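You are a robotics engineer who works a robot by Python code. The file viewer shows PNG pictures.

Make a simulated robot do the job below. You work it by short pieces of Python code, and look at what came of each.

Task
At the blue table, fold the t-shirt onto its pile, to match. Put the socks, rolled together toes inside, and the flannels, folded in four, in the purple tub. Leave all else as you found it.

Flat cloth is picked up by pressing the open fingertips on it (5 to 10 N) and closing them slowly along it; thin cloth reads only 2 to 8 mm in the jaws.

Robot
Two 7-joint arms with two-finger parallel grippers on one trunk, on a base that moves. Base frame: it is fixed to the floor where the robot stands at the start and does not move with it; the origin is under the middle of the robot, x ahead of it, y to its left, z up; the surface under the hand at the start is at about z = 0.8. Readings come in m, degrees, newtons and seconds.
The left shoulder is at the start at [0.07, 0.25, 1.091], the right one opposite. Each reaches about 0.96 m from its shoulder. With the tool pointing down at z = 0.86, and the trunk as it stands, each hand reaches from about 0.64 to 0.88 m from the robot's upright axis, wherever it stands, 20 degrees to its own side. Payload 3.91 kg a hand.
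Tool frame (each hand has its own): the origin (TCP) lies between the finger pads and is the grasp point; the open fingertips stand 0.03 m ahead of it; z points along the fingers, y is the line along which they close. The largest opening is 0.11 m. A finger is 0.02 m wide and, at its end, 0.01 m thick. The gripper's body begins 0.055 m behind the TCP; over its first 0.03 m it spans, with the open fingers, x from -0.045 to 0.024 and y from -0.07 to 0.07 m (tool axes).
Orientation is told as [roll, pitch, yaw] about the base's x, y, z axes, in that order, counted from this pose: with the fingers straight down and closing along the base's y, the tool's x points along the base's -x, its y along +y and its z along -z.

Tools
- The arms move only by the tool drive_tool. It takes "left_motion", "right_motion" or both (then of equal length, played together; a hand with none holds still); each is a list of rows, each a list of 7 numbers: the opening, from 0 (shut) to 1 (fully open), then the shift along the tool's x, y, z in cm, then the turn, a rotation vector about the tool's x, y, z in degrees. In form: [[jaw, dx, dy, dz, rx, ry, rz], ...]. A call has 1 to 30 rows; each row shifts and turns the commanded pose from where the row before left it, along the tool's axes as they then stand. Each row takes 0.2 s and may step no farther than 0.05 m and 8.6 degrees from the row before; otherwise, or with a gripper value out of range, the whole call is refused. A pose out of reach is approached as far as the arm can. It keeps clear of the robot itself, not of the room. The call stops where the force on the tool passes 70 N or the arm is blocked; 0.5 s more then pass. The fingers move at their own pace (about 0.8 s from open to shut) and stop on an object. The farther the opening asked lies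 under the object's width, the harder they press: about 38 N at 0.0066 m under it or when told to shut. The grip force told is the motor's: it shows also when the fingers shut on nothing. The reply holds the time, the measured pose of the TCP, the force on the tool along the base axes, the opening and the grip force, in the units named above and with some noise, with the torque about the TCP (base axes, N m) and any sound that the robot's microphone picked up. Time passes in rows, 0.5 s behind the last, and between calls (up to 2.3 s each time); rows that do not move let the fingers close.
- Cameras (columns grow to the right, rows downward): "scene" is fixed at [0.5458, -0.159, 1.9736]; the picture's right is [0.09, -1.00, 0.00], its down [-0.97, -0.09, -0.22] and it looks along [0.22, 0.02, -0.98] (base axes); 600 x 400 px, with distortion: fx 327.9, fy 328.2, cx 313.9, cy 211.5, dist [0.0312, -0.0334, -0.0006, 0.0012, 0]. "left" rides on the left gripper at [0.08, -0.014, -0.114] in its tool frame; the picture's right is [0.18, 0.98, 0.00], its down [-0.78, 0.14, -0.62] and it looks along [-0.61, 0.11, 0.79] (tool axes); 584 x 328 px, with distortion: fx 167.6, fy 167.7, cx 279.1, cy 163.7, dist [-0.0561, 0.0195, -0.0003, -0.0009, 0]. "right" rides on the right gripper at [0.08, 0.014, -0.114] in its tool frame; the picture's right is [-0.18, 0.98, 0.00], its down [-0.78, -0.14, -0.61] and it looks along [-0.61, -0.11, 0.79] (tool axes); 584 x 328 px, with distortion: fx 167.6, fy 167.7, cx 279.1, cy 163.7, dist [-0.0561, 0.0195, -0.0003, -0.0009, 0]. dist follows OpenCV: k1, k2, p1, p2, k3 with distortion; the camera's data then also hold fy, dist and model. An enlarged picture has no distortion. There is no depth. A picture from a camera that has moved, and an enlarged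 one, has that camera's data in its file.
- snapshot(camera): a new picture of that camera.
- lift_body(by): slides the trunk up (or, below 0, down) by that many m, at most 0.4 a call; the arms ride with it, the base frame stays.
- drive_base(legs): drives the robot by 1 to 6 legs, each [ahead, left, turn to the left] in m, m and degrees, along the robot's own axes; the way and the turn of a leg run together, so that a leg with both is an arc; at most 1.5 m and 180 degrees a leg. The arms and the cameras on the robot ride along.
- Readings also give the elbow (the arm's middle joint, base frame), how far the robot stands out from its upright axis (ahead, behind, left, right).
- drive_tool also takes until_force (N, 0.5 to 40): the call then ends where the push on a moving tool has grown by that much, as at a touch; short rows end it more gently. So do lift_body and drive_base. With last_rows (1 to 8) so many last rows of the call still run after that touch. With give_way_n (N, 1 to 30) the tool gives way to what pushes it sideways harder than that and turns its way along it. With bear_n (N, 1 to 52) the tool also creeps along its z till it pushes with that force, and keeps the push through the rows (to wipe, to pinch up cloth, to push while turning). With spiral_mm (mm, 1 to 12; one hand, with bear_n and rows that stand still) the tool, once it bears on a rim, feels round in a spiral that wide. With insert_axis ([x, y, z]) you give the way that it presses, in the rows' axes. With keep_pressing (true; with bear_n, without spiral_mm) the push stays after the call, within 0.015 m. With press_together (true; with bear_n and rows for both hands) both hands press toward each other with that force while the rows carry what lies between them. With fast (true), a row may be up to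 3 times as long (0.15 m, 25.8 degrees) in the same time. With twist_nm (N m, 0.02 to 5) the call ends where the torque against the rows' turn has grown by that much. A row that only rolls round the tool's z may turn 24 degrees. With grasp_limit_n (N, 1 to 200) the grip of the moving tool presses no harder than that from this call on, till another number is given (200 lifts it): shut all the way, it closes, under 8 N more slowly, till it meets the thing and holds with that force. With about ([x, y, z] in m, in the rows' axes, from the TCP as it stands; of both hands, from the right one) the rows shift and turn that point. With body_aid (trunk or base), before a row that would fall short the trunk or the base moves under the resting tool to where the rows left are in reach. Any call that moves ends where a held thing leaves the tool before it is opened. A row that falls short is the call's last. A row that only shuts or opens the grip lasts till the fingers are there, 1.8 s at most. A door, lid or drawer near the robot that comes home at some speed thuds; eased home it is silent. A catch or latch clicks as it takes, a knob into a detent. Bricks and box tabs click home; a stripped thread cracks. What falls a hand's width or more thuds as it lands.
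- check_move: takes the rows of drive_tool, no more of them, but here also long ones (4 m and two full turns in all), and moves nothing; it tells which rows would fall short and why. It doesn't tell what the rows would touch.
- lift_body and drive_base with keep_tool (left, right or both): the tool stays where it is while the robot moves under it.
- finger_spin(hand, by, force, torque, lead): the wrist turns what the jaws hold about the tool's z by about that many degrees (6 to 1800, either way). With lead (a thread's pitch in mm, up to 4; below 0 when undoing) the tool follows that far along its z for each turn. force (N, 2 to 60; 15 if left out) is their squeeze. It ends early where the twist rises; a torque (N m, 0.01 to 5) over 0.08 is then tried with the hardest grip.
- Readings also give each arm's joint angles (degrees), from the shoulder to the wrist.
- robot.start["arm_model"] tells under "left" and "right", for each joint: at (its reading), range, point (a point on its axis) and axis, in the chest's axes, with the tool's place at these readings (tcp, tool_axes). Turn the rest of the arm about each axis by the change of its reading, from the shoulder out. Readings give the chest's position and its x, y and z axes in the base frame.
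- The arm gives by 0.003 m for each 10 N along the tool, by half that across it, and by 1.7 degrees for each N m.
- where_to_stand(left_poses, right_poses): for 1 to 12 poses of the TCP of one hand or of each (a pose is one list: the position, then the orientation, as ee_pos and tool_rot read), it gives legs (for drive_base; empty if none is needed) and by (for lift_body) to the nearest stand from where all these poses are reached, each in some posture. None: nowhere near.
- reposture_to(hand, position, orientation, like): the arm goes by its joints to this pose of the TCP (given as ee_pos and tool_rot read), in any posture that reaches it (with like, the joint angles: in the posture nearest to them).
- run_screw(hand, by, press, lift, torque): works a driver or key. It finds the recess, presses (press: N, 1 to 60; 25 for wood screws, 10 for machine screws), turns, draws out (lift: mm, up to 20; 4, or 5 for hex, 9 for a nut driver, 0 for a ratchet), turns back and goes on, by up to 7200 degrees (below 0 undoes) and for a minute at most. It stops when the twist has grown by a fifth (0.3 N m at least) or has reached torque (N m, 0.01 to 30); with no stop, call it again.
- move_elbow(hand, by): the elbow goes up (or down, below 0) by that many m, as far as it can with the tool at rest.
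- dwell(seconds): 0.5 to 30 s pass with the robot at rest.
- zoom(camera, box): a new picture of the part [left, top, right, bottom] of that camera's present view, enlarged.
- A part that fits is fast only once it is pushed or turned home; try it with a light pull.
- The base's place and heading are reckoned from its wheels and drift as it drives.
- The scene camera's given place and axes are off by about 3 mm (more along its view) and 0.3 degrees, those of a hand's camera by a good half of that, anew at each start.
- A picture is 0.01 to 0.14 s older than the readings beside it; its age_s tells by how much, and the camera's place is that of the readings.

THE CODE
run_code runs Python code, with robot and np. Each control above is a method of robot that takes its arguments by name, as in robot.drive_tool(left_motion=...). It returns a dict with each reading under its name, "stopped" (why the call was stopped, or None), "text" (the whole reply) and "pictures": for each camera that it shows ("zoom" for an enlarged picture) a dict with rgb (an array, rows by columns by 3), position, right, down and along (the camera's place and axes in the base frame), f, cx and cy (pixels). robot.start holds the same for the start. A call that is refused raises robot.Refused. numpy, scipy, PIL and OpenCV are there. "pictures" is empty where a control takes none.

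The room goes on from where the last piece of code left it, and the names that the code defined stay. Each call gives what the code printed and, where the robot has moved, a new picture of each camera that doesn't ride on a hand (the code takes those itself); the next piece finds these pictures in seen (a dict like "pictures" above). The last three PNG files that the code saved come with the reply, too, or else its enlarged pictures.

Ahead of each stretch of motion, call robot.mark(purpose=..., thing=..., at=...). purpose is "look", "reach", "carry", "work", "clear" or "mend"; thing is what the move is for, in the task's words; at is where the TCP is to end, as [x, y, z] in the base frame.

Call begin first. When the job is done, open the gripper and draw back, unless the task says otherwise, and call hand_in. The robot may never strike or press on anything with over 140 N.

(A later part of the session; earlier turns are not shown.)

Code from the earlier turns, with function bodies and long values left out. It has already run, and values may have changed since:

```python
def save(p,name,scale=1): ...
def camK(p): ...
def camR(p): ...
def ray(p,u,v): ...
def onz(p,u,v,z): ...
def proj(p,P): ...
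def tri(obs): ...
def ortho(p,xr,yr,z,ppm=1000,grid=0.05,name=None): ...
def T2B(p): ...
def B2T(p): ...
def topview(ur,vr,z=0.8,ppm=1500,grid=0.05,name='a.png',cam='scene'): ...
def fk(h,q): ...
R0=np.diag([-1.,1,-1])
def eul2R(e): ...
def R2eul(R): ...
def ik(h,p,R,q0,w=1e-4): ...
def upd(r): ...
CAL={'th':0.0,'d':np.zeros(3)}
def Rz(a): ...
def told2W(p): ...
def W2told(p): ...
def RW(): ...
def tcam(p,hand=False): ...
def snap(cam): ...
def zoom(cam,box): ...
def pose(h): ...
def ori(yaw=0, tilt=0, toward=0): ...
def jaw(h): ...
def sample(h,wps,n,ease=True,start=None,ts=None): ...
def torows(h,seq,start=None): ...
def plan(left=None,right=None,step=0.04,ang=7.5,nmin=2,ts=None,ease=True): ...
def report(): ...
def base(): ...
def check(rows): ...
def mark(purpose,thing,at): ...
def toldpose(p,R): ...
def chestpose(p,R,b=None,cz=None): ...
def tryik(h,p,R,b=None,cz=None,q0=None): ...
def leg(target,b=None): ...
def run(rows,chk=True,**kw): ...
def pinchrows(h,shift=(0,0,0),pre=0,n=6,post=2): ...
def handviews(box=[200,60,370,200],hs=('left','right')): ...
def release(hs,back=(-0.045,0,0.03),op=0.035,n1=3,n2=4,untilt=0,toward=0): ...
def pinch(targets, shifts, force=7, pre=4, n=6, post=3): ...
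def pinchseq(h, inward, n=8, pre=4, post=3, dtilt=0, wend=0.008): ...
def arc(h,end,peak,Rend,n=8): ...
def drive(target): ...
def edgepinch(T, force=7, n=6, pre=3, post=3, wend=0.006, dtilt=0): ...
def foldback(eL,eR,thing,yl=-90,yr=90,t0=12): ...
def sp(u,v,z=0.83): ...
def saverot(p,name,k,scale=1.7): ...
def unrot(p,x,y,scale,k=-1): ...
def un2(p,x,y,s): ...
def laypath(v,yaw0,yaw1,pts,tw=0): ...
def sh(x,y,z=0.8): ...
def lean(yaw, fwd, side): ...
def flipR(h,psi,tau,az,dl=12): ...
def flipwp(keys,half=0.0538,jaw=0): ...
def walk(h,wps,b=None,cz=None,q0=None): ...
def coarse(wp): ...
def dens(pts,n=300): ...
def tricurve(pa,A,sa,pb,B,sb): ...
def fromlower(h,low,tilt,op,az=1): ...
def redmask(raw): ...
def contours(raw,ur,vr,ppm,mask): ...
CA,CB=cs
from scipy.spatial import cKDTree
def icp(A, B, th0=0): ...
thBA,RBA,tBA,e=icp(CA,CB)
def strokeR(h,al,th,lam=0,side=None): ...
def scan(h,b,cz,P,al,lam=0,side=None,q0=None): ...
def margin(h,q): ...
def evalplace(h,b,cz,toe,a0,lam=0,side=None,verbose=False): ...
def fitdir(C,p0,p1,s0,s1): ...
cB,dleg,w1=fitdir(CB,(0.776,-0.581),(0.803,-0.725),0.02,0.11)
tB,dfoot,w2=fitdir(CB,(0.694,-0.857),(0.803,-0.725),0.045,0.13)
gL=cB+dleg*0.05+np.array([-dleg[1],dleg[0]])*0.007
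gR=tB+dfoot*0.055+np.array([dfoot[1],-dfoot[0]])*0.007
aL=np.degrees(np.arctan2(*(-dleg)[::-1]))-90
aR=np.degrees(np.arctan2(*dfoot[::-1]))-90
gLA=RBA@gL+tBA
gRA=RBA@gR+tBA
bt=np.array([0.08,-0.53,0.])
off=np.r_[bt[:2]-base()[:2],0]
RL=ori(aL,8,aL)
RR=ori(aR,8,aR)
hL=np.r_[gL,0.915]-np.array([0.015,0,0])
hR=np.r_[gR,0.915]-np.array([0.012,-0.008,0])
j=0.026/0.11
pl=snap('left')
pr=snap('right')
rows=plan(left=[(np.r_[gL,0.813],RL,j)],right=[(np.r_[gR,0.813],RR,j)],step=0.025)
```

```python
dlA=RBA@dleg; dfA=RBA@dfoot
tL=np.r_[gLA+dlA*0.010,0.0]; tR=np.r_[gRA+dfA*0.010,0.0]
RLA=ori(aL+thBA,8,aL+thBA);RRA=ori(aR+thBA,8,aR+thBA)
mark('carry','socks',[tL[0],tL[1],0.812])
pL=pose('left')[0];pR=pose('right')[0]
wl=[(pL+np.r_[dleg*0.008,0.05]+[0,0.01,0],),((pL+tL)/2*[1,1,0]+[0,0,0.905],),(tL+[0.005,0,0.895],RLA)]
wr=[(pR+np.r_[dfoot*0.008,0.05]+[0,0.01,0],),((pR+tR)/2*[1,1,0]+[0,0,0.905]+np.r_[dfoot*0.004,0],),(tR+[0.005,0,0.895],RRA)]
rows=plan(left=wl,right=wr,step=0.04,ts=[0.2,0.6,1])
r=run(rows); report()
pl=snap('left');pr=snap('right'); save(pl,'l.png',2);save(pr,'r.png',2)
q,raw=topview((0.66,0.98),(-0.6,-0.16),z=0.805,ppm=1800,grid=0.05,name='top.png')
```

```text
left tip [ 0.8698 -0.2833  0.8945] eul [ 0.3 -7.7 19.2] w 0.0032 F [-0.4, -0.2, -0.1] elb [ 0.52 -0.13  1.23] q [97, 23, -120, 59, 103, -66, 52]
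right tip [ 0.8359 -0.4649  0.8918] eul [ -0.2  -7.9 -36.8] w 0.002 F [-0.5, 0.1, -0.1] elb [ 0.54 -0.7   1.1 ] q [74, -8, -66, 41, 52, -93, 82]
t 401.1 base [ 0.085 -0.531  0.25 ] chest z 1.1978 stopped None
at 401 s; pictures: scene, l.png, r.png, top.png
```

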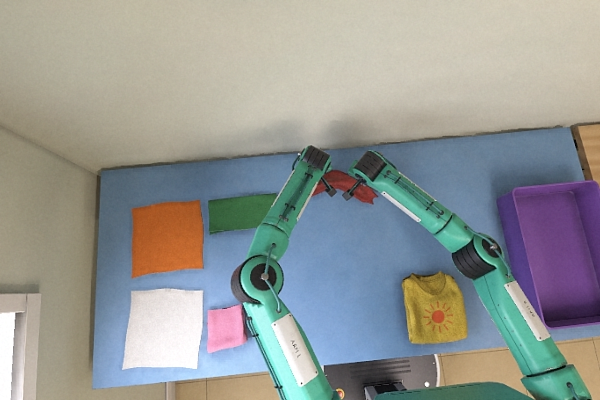

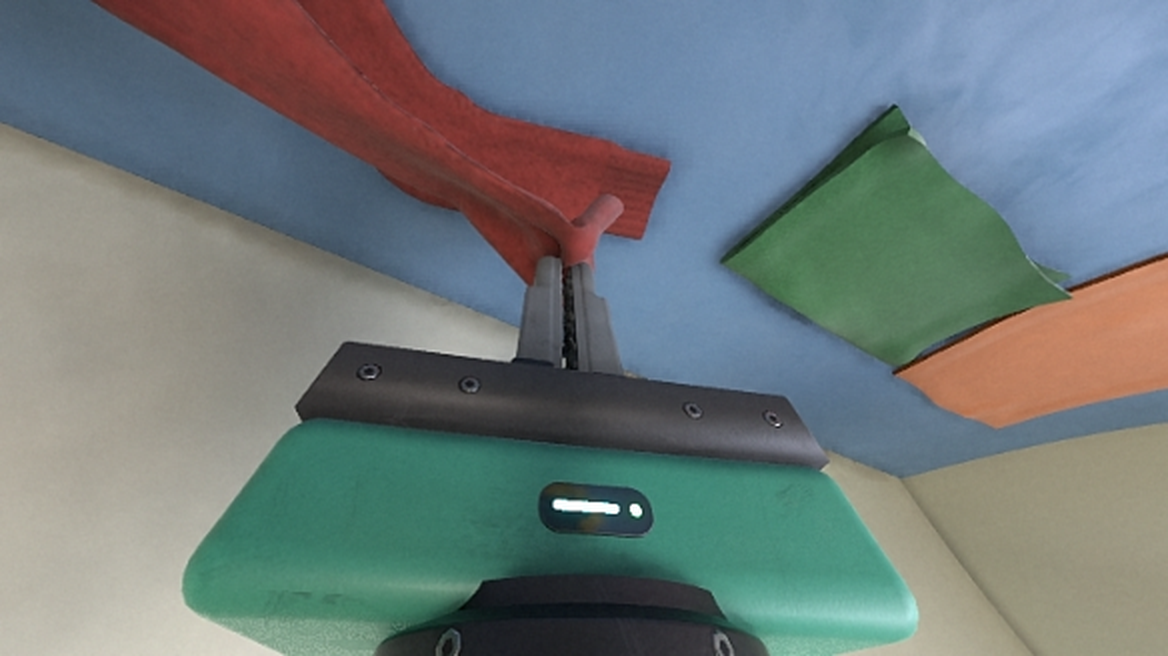

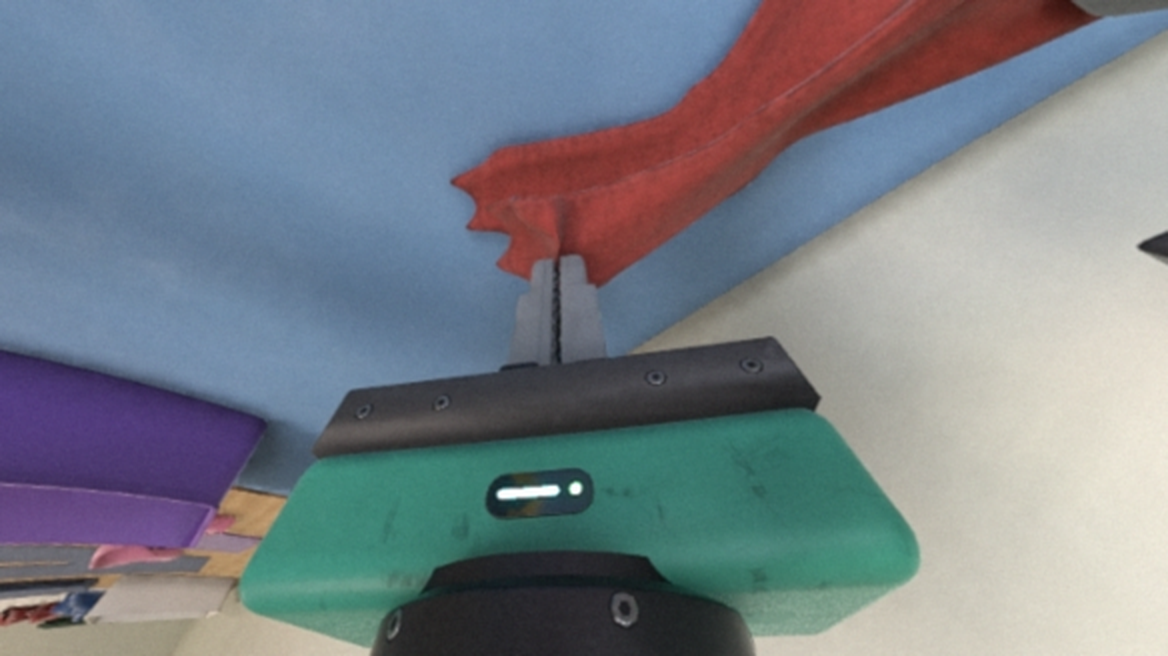

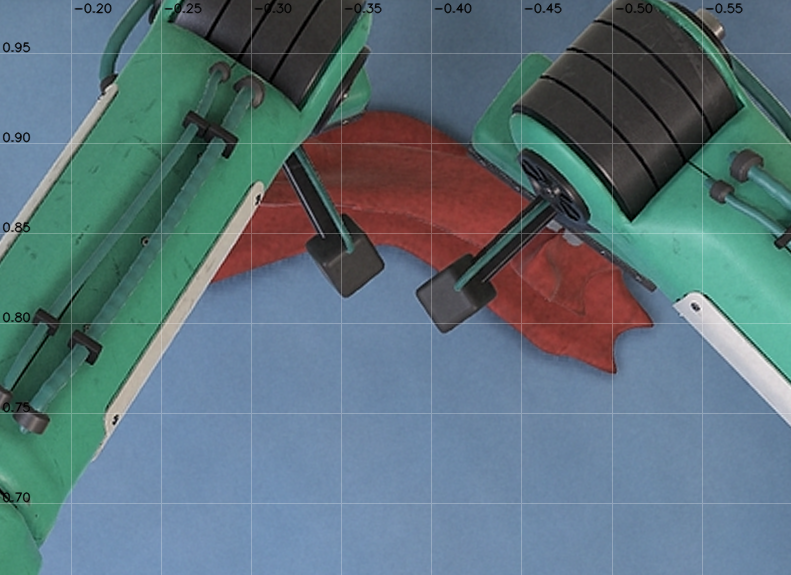

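```python
a=zoom('left',[140,20,360,170]); save(a,'a.png',1.7)
b=zoom('right',[210,20,430,170]); save(b,'b.png',1.7)
z=zoom('scene',[305,155,385,215]); save(z,'z.png',1.7)
```

```text
at 401 s; pictures: a.png, b.png, z.png
```

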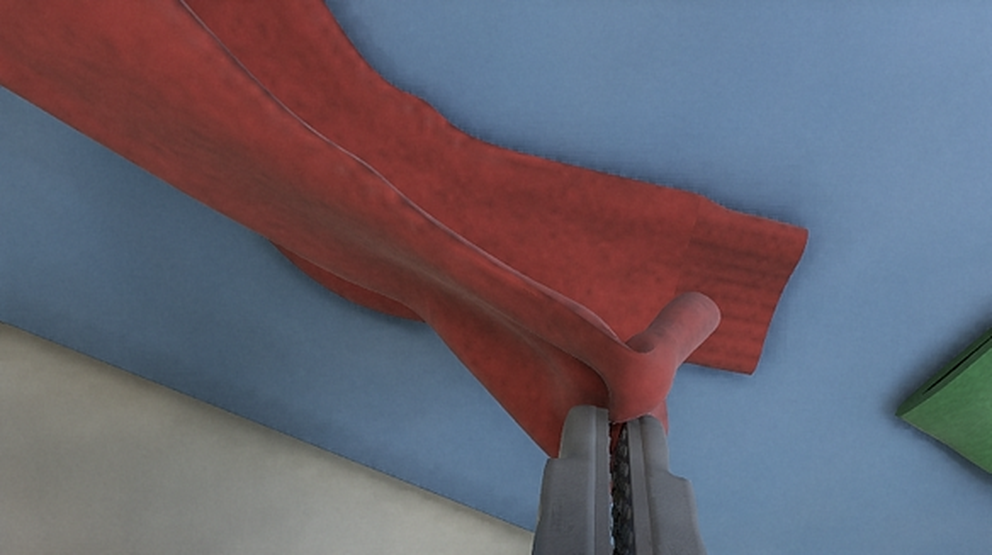

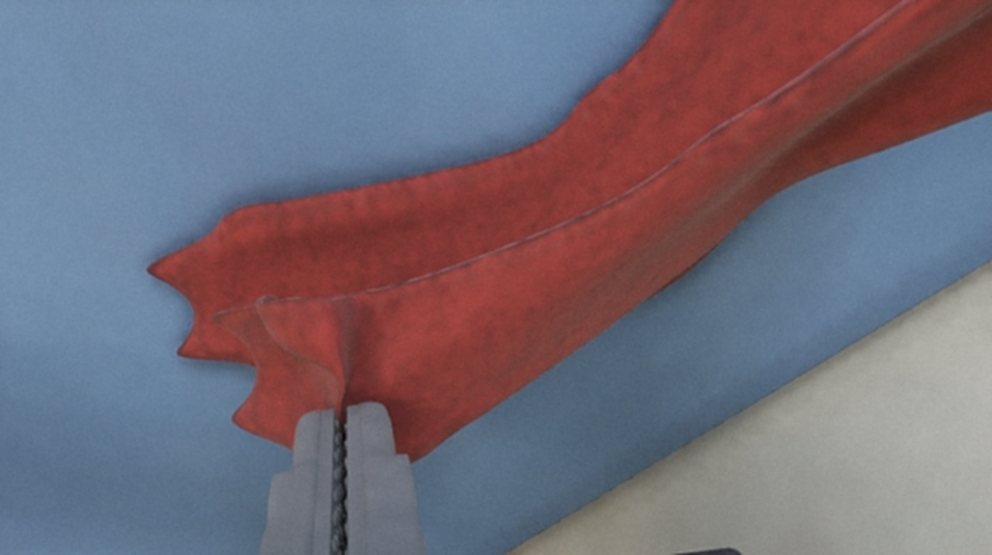

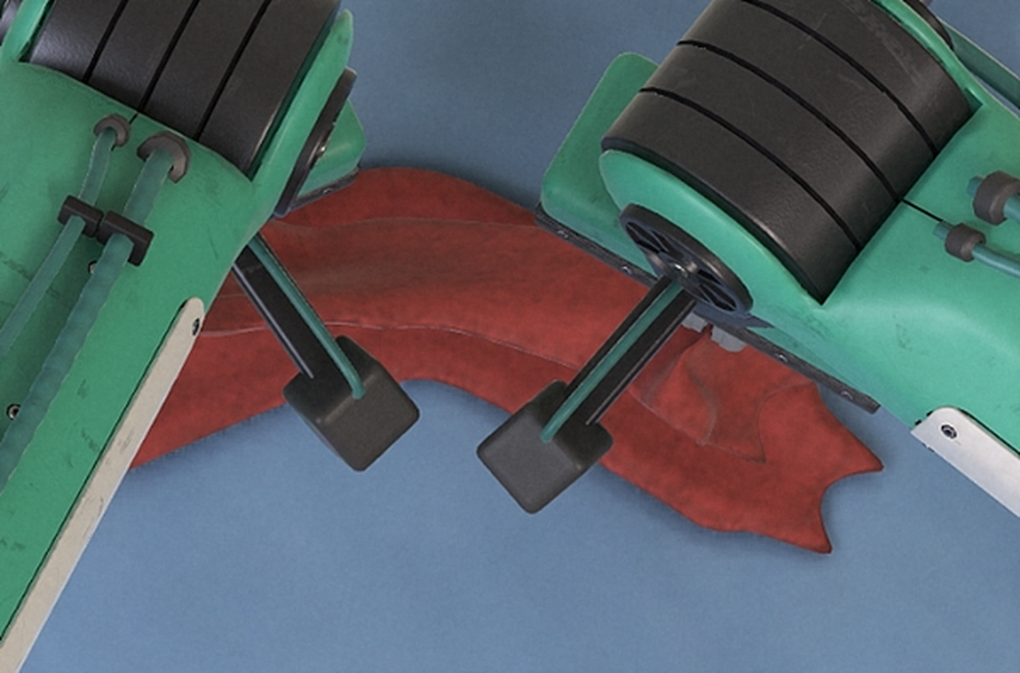

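```python
print('toe tips',tri([(z,765/1.7,460/1.7),(b,215/1.7,317/1.7)]),tri([(z,806/1.7,385/1.7),(b,232/1.7,419/1.7)]))
print('inner edge');tricurve(z,[(230,330),(350,325),(450,332),(560,360)],1.7,b,[(350,295),(450,268),(560,225),(640,185),(720,128),(800,80),(910,0)],1.7)
print('outer edge');tricurve(z,[(290,225),(380,218),(450,221),(520,228)],1.7,b,[(415,460),(520,385),(650,297),(720,240),(780,190),(850,160),(990,110)],1.7)
print('outer edge L');tricurve(z,[(290,225),(380,218),(450,221),(520,228)],1.7,a,[(550,455),(425,320),(380,295),(320,265),(265,235),(0,88)],1.7)
print('cuff ray',[onz(a,700/1.7,310/1.7,zz).round(3) for zz in(0.86,0.87,0.88)])
```

```text
toe tips (array([ 0.79583851, -0.47714056,  0.85026993]), [0.0022608125517216424, 0.0022608125517217512]) (array([ 0.81165445, -0.48677125,  0.87775562]), [0.0024249881685302972, 0.002424988168530444])
inner edge
[ 0.851  -0.3125  0.855 ] miss 0.0147 i 299
[ 0.8314 -0.3457  0.9126] miss 0.0 i 289
[ 0.8264 -0.3754  0.9122] miss 0.0001 i 164
[ 0.8145 -0.4073  0.9124] miss 0.0001 i 59
outer edge
[ 0.8729 -0.3328  0.8877] miss 0.0 i 277
[ 0.8821 -0.3635  0.8591] miss 0.0 i 172
[ 0.8754 -0.3843  0.8698] miss 0.0001 i 131
[ 0.8683 -0.4049  0.878 ] miss 0.0001 i 91
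outer edge L
[ 0.8823 -0.3347  0.86  ] miss 0.0001 i 76
[ 0.8849 -0.3643  0.8509] miss 0.0 i 125
[ 0.8791 -0.3856  0.8589] miss 0.0002 i 169
[ 0.8707 -0.4059  0.8706] miss 0.0 i 226
cuff ray [array([ 0.838, -0.27 ,  0.86 ]), array([ 0.835, -0.274,  0.87 ]), array([ 0.831, -0.278,  0.88 ])]
at 401 s; pictures: none, as the robot has not moved
```

```python
RLA2=ori(0,8,aL+thBA+90)@R0@ori(aL+thBA,12,aL+thBA); RRA2=ori(aR+thBA,12,aR+thBA)
wl=[(tL+[0.030,-0.001,0.875],),(tL+[0.038,-0.003,0.856],RLA2)]
wr=[(tR+[0.012,0,0.872],),(tR+[0.012,0,0.853],RRA2)]
r=run(plan(left=wl,right=wr,step=0.015)); report()
a=zoom('left',[140,20,360,170]); save(a,'a.png',1.7)
b=zoom('right',[210,20,430,170]); save(b,'b.png',1.7)
z=zoom('scene',[305,155,385,215]); save(z,'z.png',1.7)
```

```text
left tip [ 0.9035 -0.2854  0.8561] eul [  8.3 -12.   17.2] w 0.0032 F [-0.4, 0.3, 0.0] elb [ 0.54 -0.19  1.2 ] q [92, 14, -122, 46, 98, -67, 50]
right tip [ 0.8445 -0.4634  0.8529] eul [  0.2 -11.9 -36.7] w 0.002 F [0.0, 0.5, -0.3] elb [ 0.53 -0.69  1.08] q [72, -10, -68, 38, 48, -88, 82]
t 403.0 base [ 0.085 -0.531  0.25 ] chest z 1.1978 stopped None
at 403 s; pictures: scene, a.png, b.png, z.png
```

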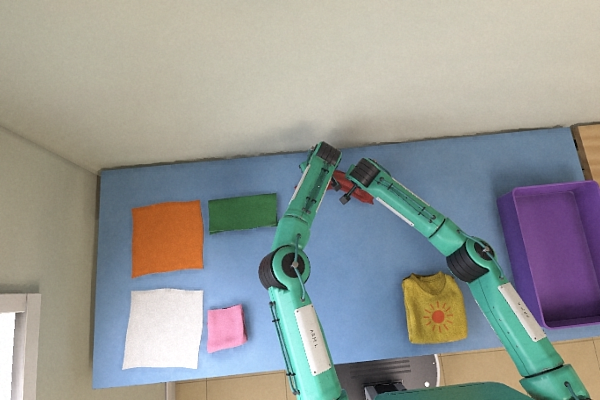

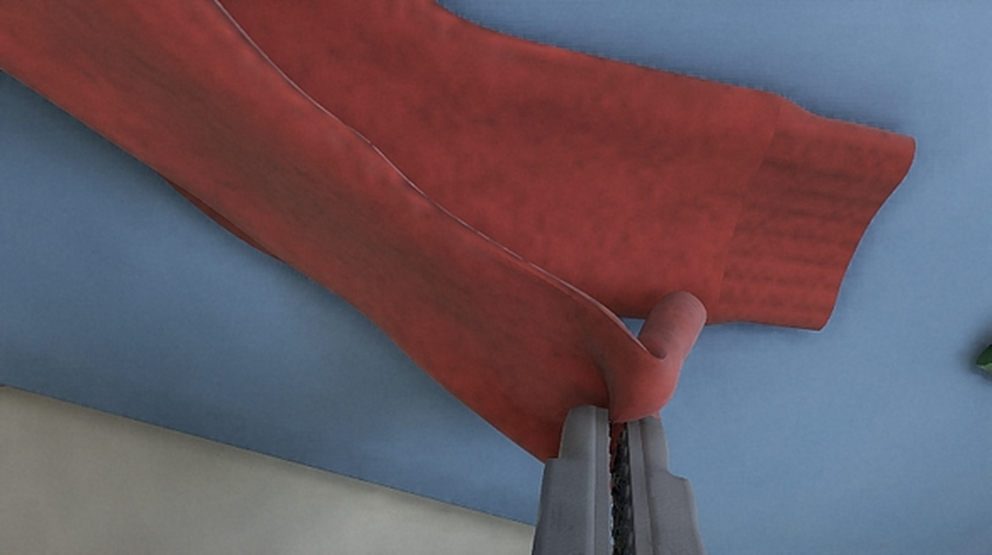

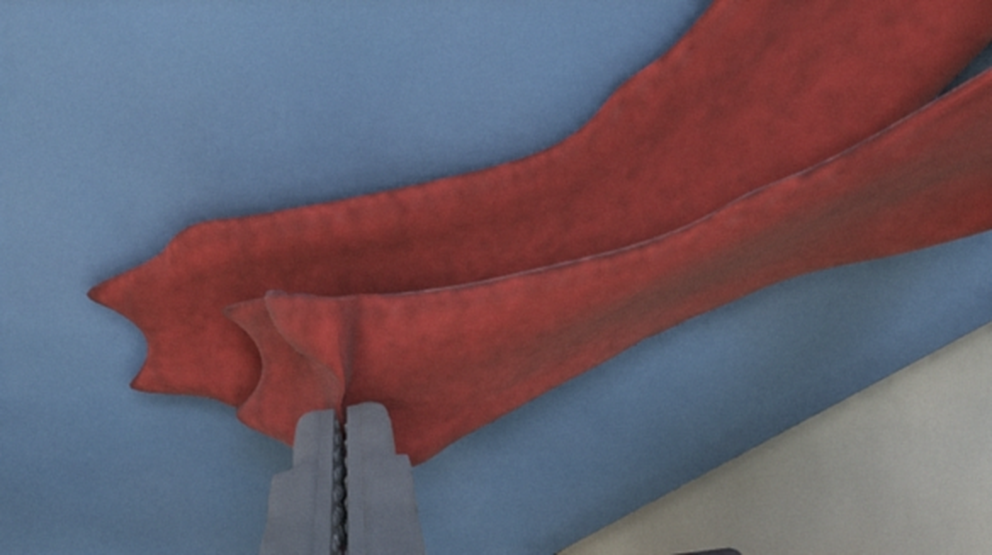

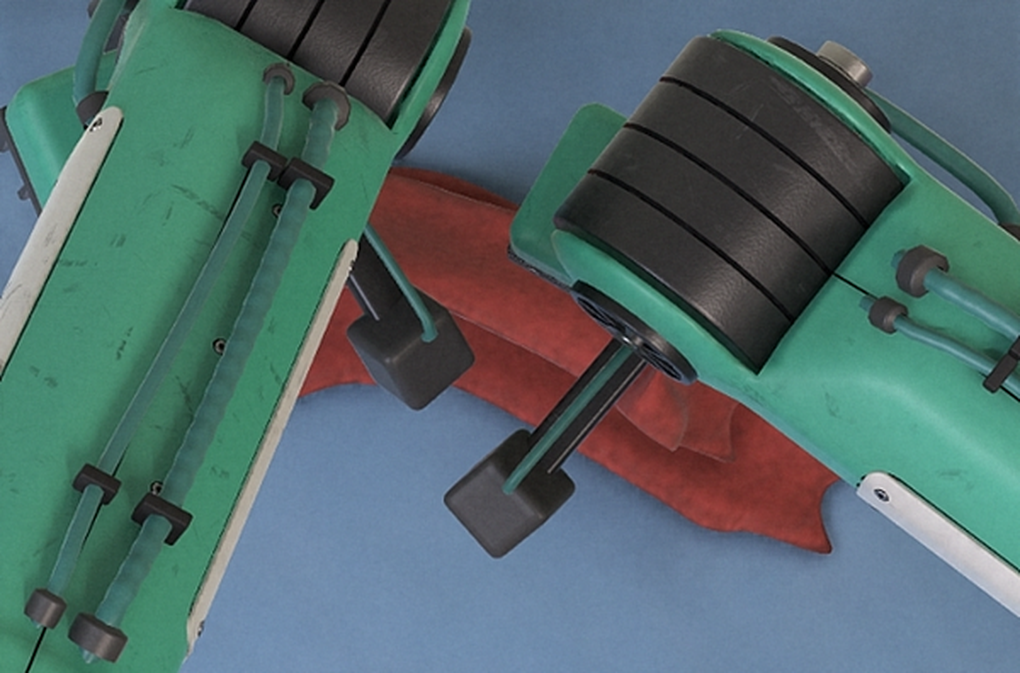

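```python
RLA3=ori(aL+thBA,8,aL+thBA)
wl=[(tL+[0.028,-0.002,0.845],),(tL+[0.008,0.001,0.829],),(tL+[0.0,0.002,0.814],RLA3)]
wr=[(tR+[0.008,0,0.843],),(tR+[0.001,-0.001,0.828],),(tR+[-0.002,-0.002,0.815],RRA)]
r=run(plan(left=wl,right=wr,step=0.012)); report()
a=zoom('left',[140,20,360,170]); save(a,'a.png',1.7)
b=zoom('right',[210,20,430,170]); save(b,'b.png',1.7)
z=zoom('scene',[305,155,385,215]); save(z,'z.png',1.7)
```

```text
left tip [ 0.8658 -0.2823  0.8139] eul [ 0.  -8.2 19. ] w 0.0032 F [0.0, 0.2, 0.5] elb [ 0.53 -0.14  1.19] q [90, 22, -120, 56, 101, -60, 52]
right tip [ 0.8307 -0.4669  0.8151] eul [  0.1  -8.2 -36.8] w 0.002 F [0.1, 0.3, 0.0] elb [ 0.52 -0.69  1.06] q [68, -9, -67, 38, 48, -87, 81]
t 405.9 base [ 0.085 -0.531  0.25 ] chest z 1.1974 stopped None
at 406 s; pictures: scene, a.png, b.png, z.png
```

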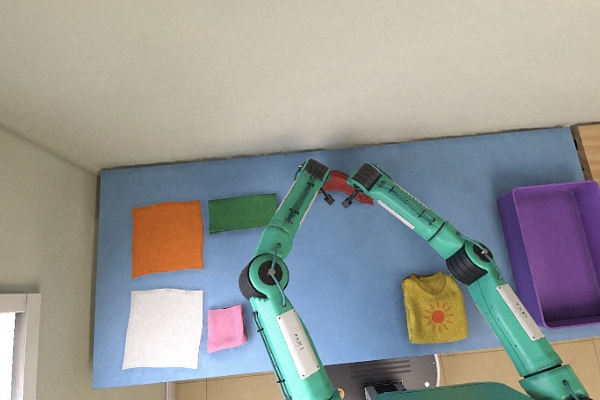

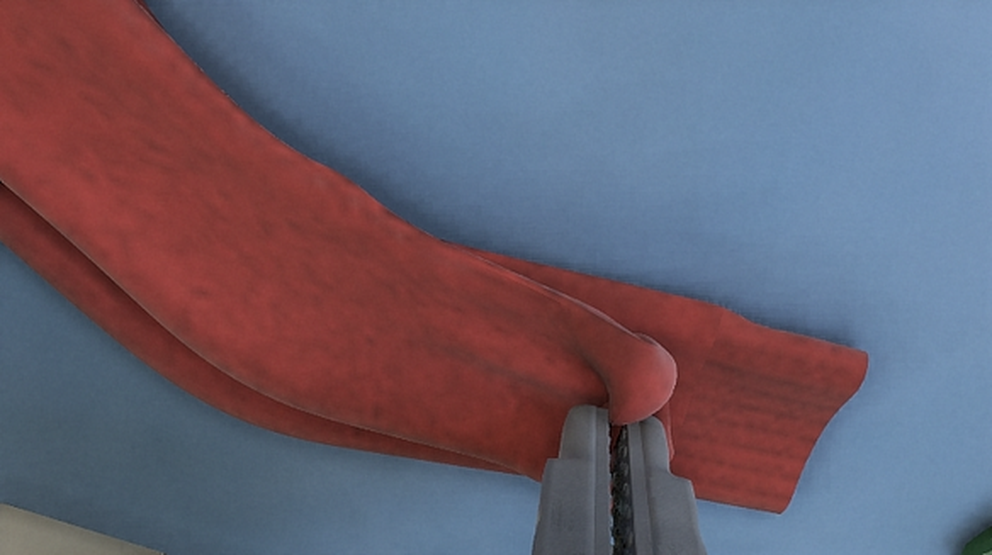

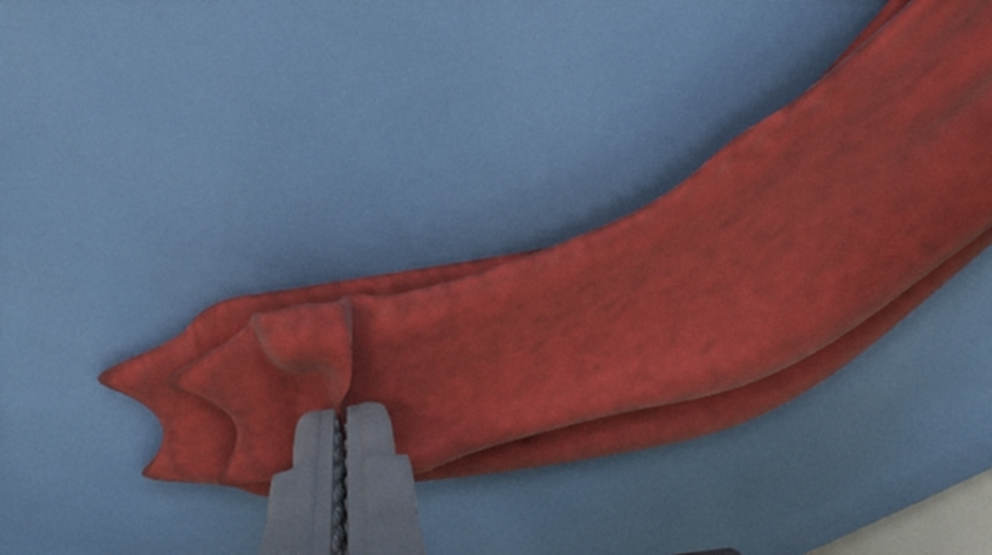

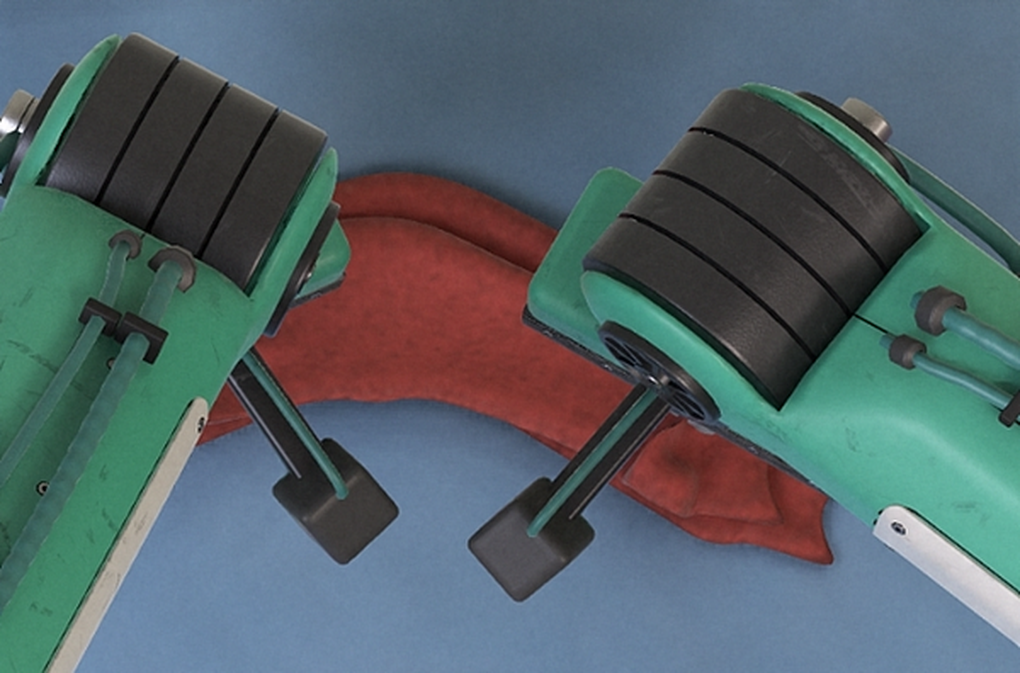

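```python
toeA=RBA@tB+tBA; print(toeA)
def rigid(p,R,c0,c1,dth):
    Q=Rz(dth); return Q@(np.array(p)-np.r_[c0,0])+np.r_[c1,0],Q@R
mark('carry','socks',[0.63,-0.2,0.81])
wl=[];wr=[]
for c1,dth in(((0.66,-0.485),-3),((0.545,-0.42),-7)):
    p,R=rigid(*pose('left'),toeA,c1,dth); wl.append((p,R))
    p,R=rigid(*pose('right'),toeA,c1,dth); wr.append((p,R))
print(wl[-1][0],wr[-1][0])
rows=plan(left=wl,right=wr,step=0.025); print(len(rows['left']),check(rows))
rows={h:[[0,0,0,0,0,0,0]]*4+v for h,v in rows.items()}
r=run(rows,chk=False,bear_n=3); report()
a=zoom('left',[140,20,360,170]); save(a,'a.png',1.7)
b=zoom('right',[210,20,430,170]); save(b,'b.png',1.7)
```

```text
[ 0.78774805 -0.51253919]
[ 0.65054277 -0.20095495  0.81390671] [ 0.59321818 -0.37994886  0.81510676]
13 every row is in reach
left tip [ 0.6519 -0.2014  0.8055] eul [-0.5 -8.5 12. ] w 0.0032 F [1.1, -0.7, 7.1] elb [0.41 0.03 1.22] q [98, 52, -128, 105, 77, -55, 69]
right tip [ 0.5945 -0.3818  0.8044] eul [  0.1  -8.1 -43.8] w 0.002 F [1.4, 0.1, 7.8] elb [ 0.47 -0.71  0.95] q [51, -7, -70, 81, 39, -107, 118]
t 409.9 base [ 0.085 -0.531  0.25 ] chest z 1.1971 stopped None
at 410 s; pictures: scene, a.png, b.png
```

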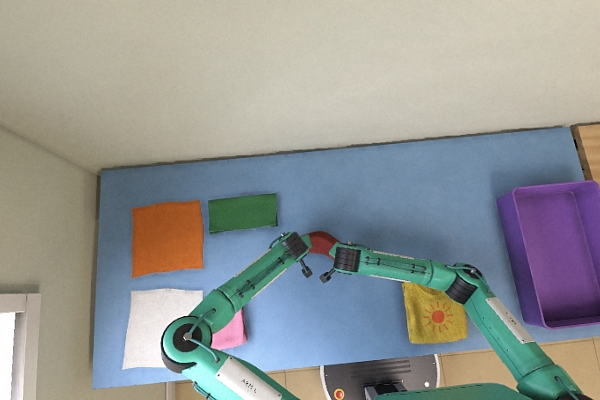

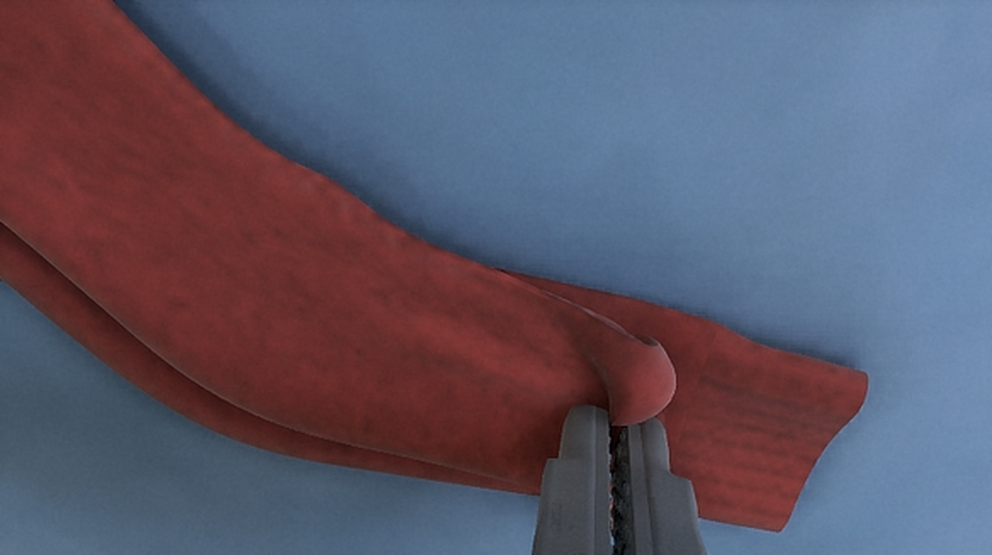

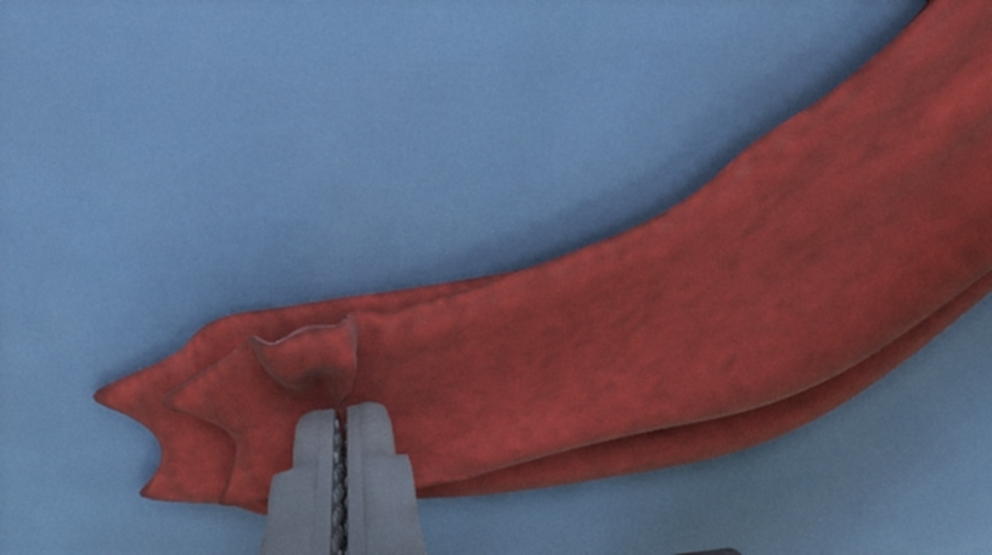

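```python
mark('clear','socks',[0.62,-0.74,0.99])
p,R=pose('right'); d=np.r_[Rz(-7)[:2,:2]@dfA,0]; up=np.array([0,0,1.])
seq=[(p+up*0.0012-d*0.001,R,0.005/0.11),(p+up*0.0015-d*0.004,R,0.012/0.11),(p+up*0.0015-d*0.007,R,0.018/0.11),(p+up*0.002-d*0.010,R,0.023/0.11),(p+up*0.003-d*0.011,R,0.024/0.11),(p+up*0.015-d*0.012,R,0.024/0.11),(p+up*0.04-d*0.015,R,0.024/0.11)]
r=run({'right':torows('right',seq)})
b=zoom('right',[210,20,430,170]); save(b,'b.png',1.7)
wr=[(np.array([0.59,-0.46,0.93]),),(np.array([0.66,-0.74,1.0]),ori(-10,5,0))]
walk('right',[(w[0],w[1] if len(w)>1 else R) for w in wr])
rows=plan(right=wr,step=0.045); print(check(rows))
r=run(rows); report()
q,raw=topview((0.46,0.76),(-0.5,-0.08),z=0.808,ppm=2000,grid=0.05,name='top.png')
```

```text
right [ 0.59 -0.46  0.93] err 0.0 q [66, 4, -72, 98, 60, -113, 127] el [ 0.52 -0.79  1.04] wr [ 0.56 -0.44  1.15] camz 1.061
right [ 0.66 -0.74  1.  ] err 0.0 q [68, 42, -58, 108, 75, -108, 69] el [ 0.45 -1.03  1.09] wr [ 0.64 -0.74  1.22] camz 1.137
every row is in reach
left tip [ 0.6519 -0.2016  0.8056] eul [-0.3 -8.5 12. ] w 0.0032 F [0.5, 0.5, 6.7] elb [0.41 0.03 1.22] q [98, 52, -128, 105, 77, -55, 69]
right tip [ 0.6605 -0.7406  0.9987] eul [  1.   -4.7 -10. ] w 0.0232 F [-0.1, 0.3, -0.3] elb [ 0.45 -1.05  1.17] q [83, 47, -78, 108, 84, -96, 71]
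t 416.0 base [ 0.085 -0.531  0.25 ] chest z 1.1969 stopped None
at 416 s; pictures: scene, b.png, top.png
```

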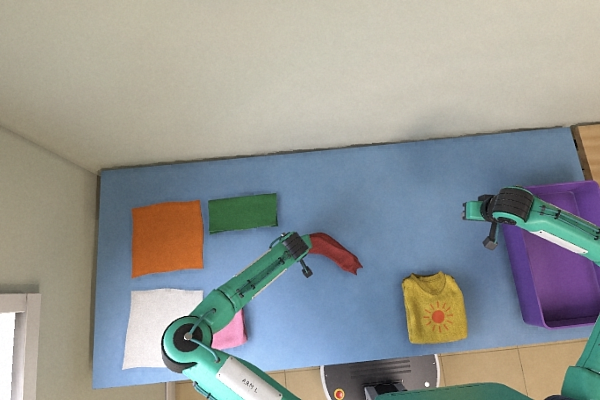

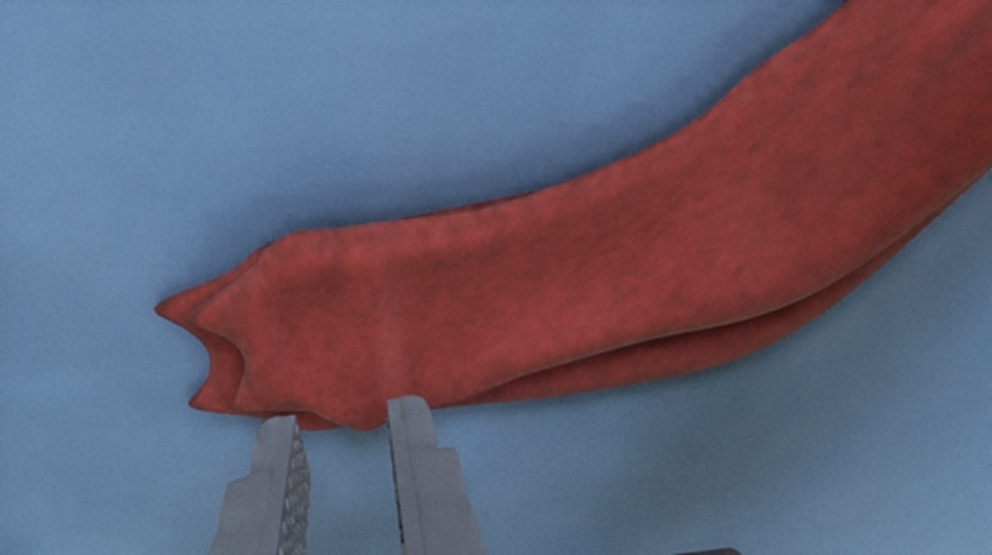

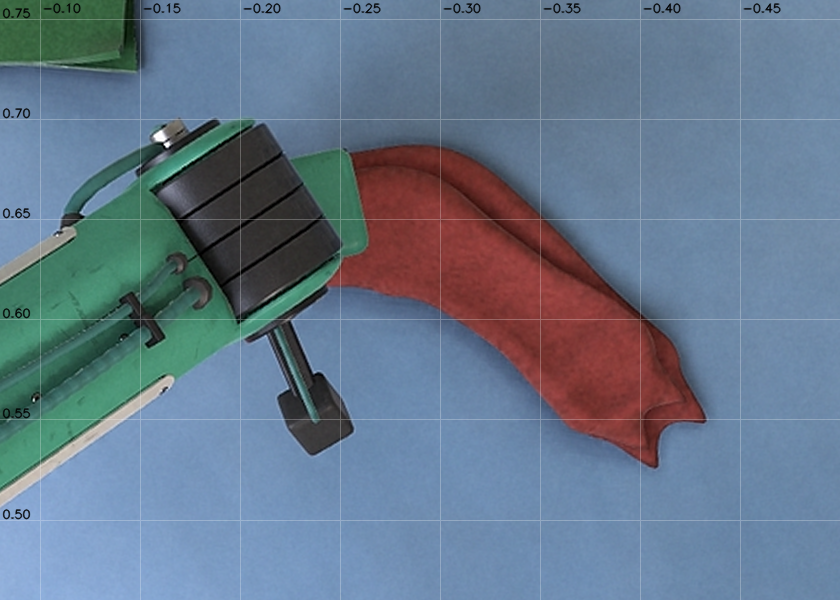

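```python
mark('mend','socks',[0.65,-0.2,0.82])
pc,Rc=pose('left'); al=102; dl=np.array([np.cos(np.radians(al)),np.sin(np.radians(al)),0])
R45=ori(0,45,al)@R0@Rc
wl=[(pc+up*0.025-dl*0.006,ori(0,12,al)@R0@Rc),(pc+up*0.045-dl*0.013,ori(0,35,al)@R0@Rc),(pc+up*0.040-dl*0.007,R45)]
rows=plan(left=wl,step=0.02); r=run(rows); report()
a=zoom('left',[160,20,400,180]); save(a,'a.png',1.7)
q,raw=topview((0.52,0.76),(-0.4,-0.08),z=0.808,ppm=2500,grid=0.05,name='top.png')
```

```text
left tip [ 0.6547 -0.2077  0.8417] eul [45.2 -5.4  6. ] w 0.0032 F [0.4, 0.8, -0.2] elb [ 0.51 -0.1   1.22] q [96, 28, -129, 96, 74, -96, 79]
right tip [ 0.6609 -0.7407  0.9978] eul [  1.   -4.6 -10. ] w 0.0232 F [0.1, 0.3, -0.3] elb [ 0.45 -1.05  1.17] q [84, 47, -78, 108, 84, -96, 71]
t 418.6 base [ 0.085 -0.531  0.25 ] chest z 1.1953 stopped None
at 419 s; pictures: scene, a.png, top.png
```

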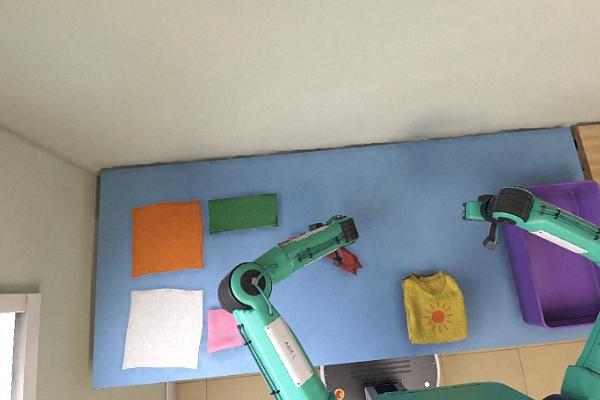

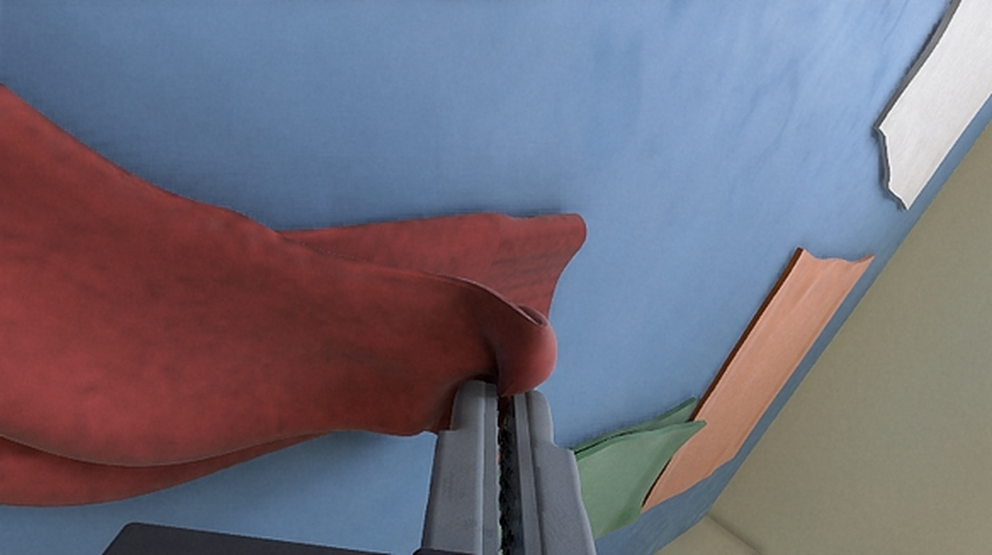

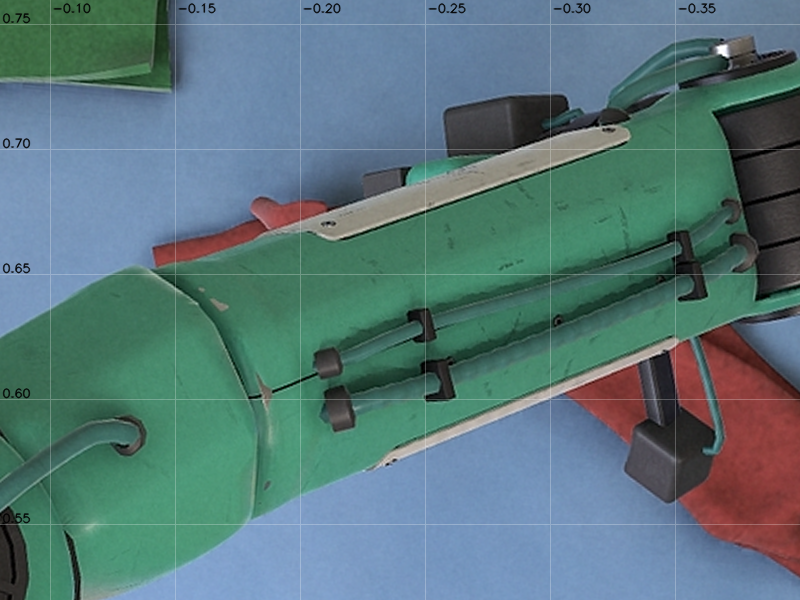

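```python
pr=snap('right'); x=proj(pr,np.array([pose('left')[0]]))[0]; print(x)
save(pr,'r.png',1.6)
a=zoom('left',[250,80,320,135]); save(a,'a.png',1.6)
if 20<x[0]<564 and 15<x[1]<313:
    b=zoom('right',[int(max(0,x[0]-40)),int(max(0,x[1]-30)),int(min(584,x[0]+40)),int(min(328,x[1]+30))]); save(b,'b.png',1.6)
```

```text
[1958.83686703 -792.8791982 ]
at 419 s; pictures: r.png, a.png
```

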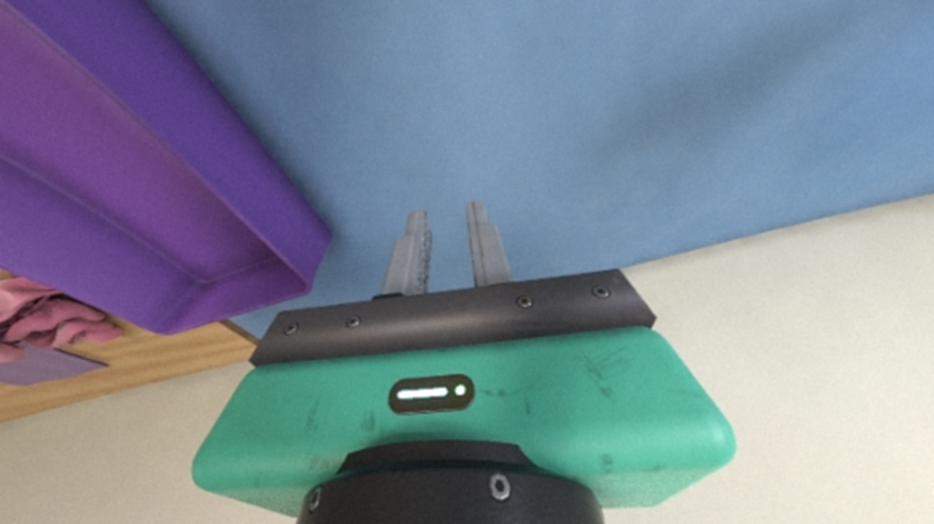

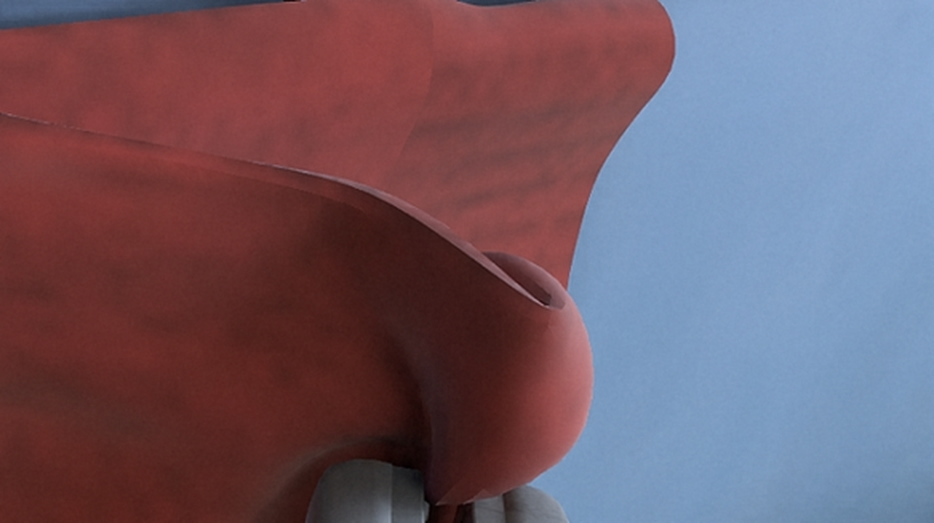

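```python
wl=[(pc+up*0.068-dl*0.026,R45)]
r=run(plan(left=wl,step=0.015)); report()
a=zoom('left',[200,40,360,160]); save(a,'a.png',1.7)
z=zoom('scene',[265,215,345,275]); save(z,'z.png',1.5)
```

```text
left tip [ 0.6567 -0.227   0.8737] eul [45.1 -5.9  6. ] w 0.0032 F [0.7, 0.0, -0.4] elb [ 0.51 -0.11  1.24] q [98, 27, -127, 98, 77, -99, 79]
right tip [ 0.661  -0.7405  0.9978] eul [  1.   -4.6 -10. ] w 0.0232 F [-0.4, 0.3, -0.1] elb [ 0.45 -1.05  1.17] q [83, 47, -78, 108, 84, -96, 71]
t 420.0 base [ 0.085 -0.531  0.25 ] chest z 1.1967 stopped None
at 420 s; pictures: scene, a.png, z.png
```

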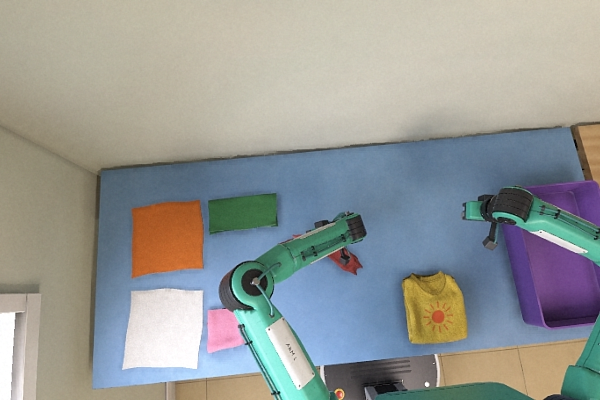

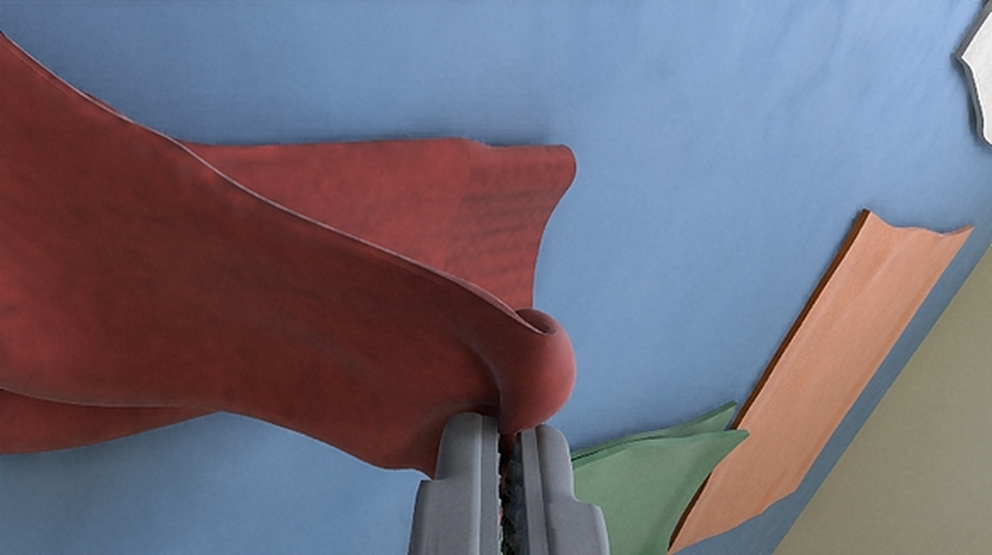

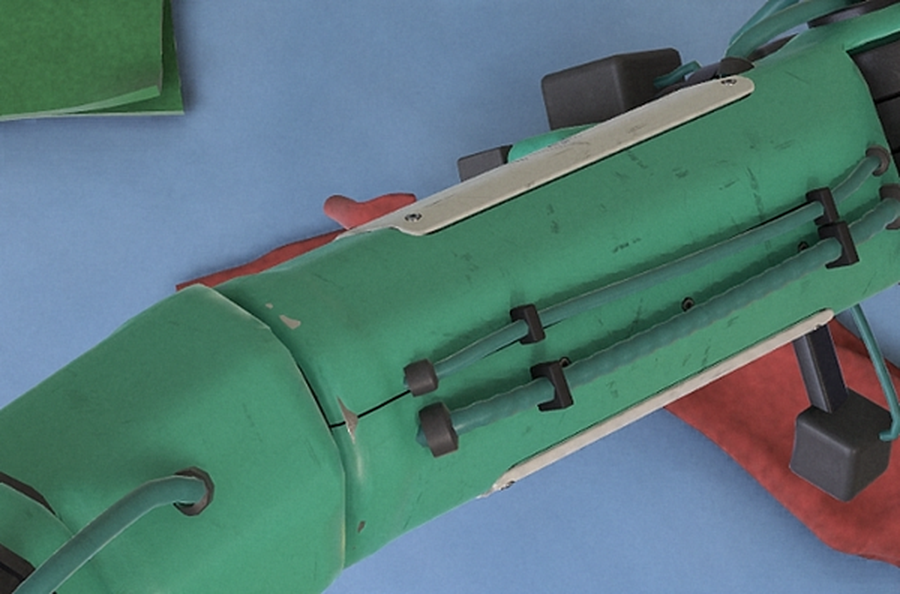

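```python
j=0.03/0.11
seq=sample('left',[(pc+up*0.05-dl*0.011,R45),(pc+up*0.034-dl*0.003,R45)],4)
p=seq[-1][0]
seq+=[(p+up*0.002,R45,j),(p+up*0.004,R45,j),(p+up*0.006,R45,j),(p+up*0.018-dl*0.005,R45,j),(p+up*0.035-dl*0.018,R45,j)]
r=run({'left':torows('left',seq)}); report()
a=zoom('left',[160,0,400,160]); save(a,'a.png',1.7)
```

```text
left tip [ 0.6564 -0.2219  0.875 ] eul [45.  -6.2  5.6] w 0.0302 F [0.2, 0.7, -0.4] elb [ 0.51 -0.1   1.24] q [98, 28, -127, 98, 76, -98, 79]
right tip [ 0.6609 -0.7408  0.9977] eul [  1.   -4.6 -10. ] w 0.0232 F [-0.2, 0.4, -0.2] elb [ 0.45 -1.05  1.17] q [83, 47, -78, 108, 84, -96, 71]
t 422.4 base [ 0.085 -0.531  0.25 ] chest z 1.1973 stopped None
at 422 s; pictures: scene, a.png
```

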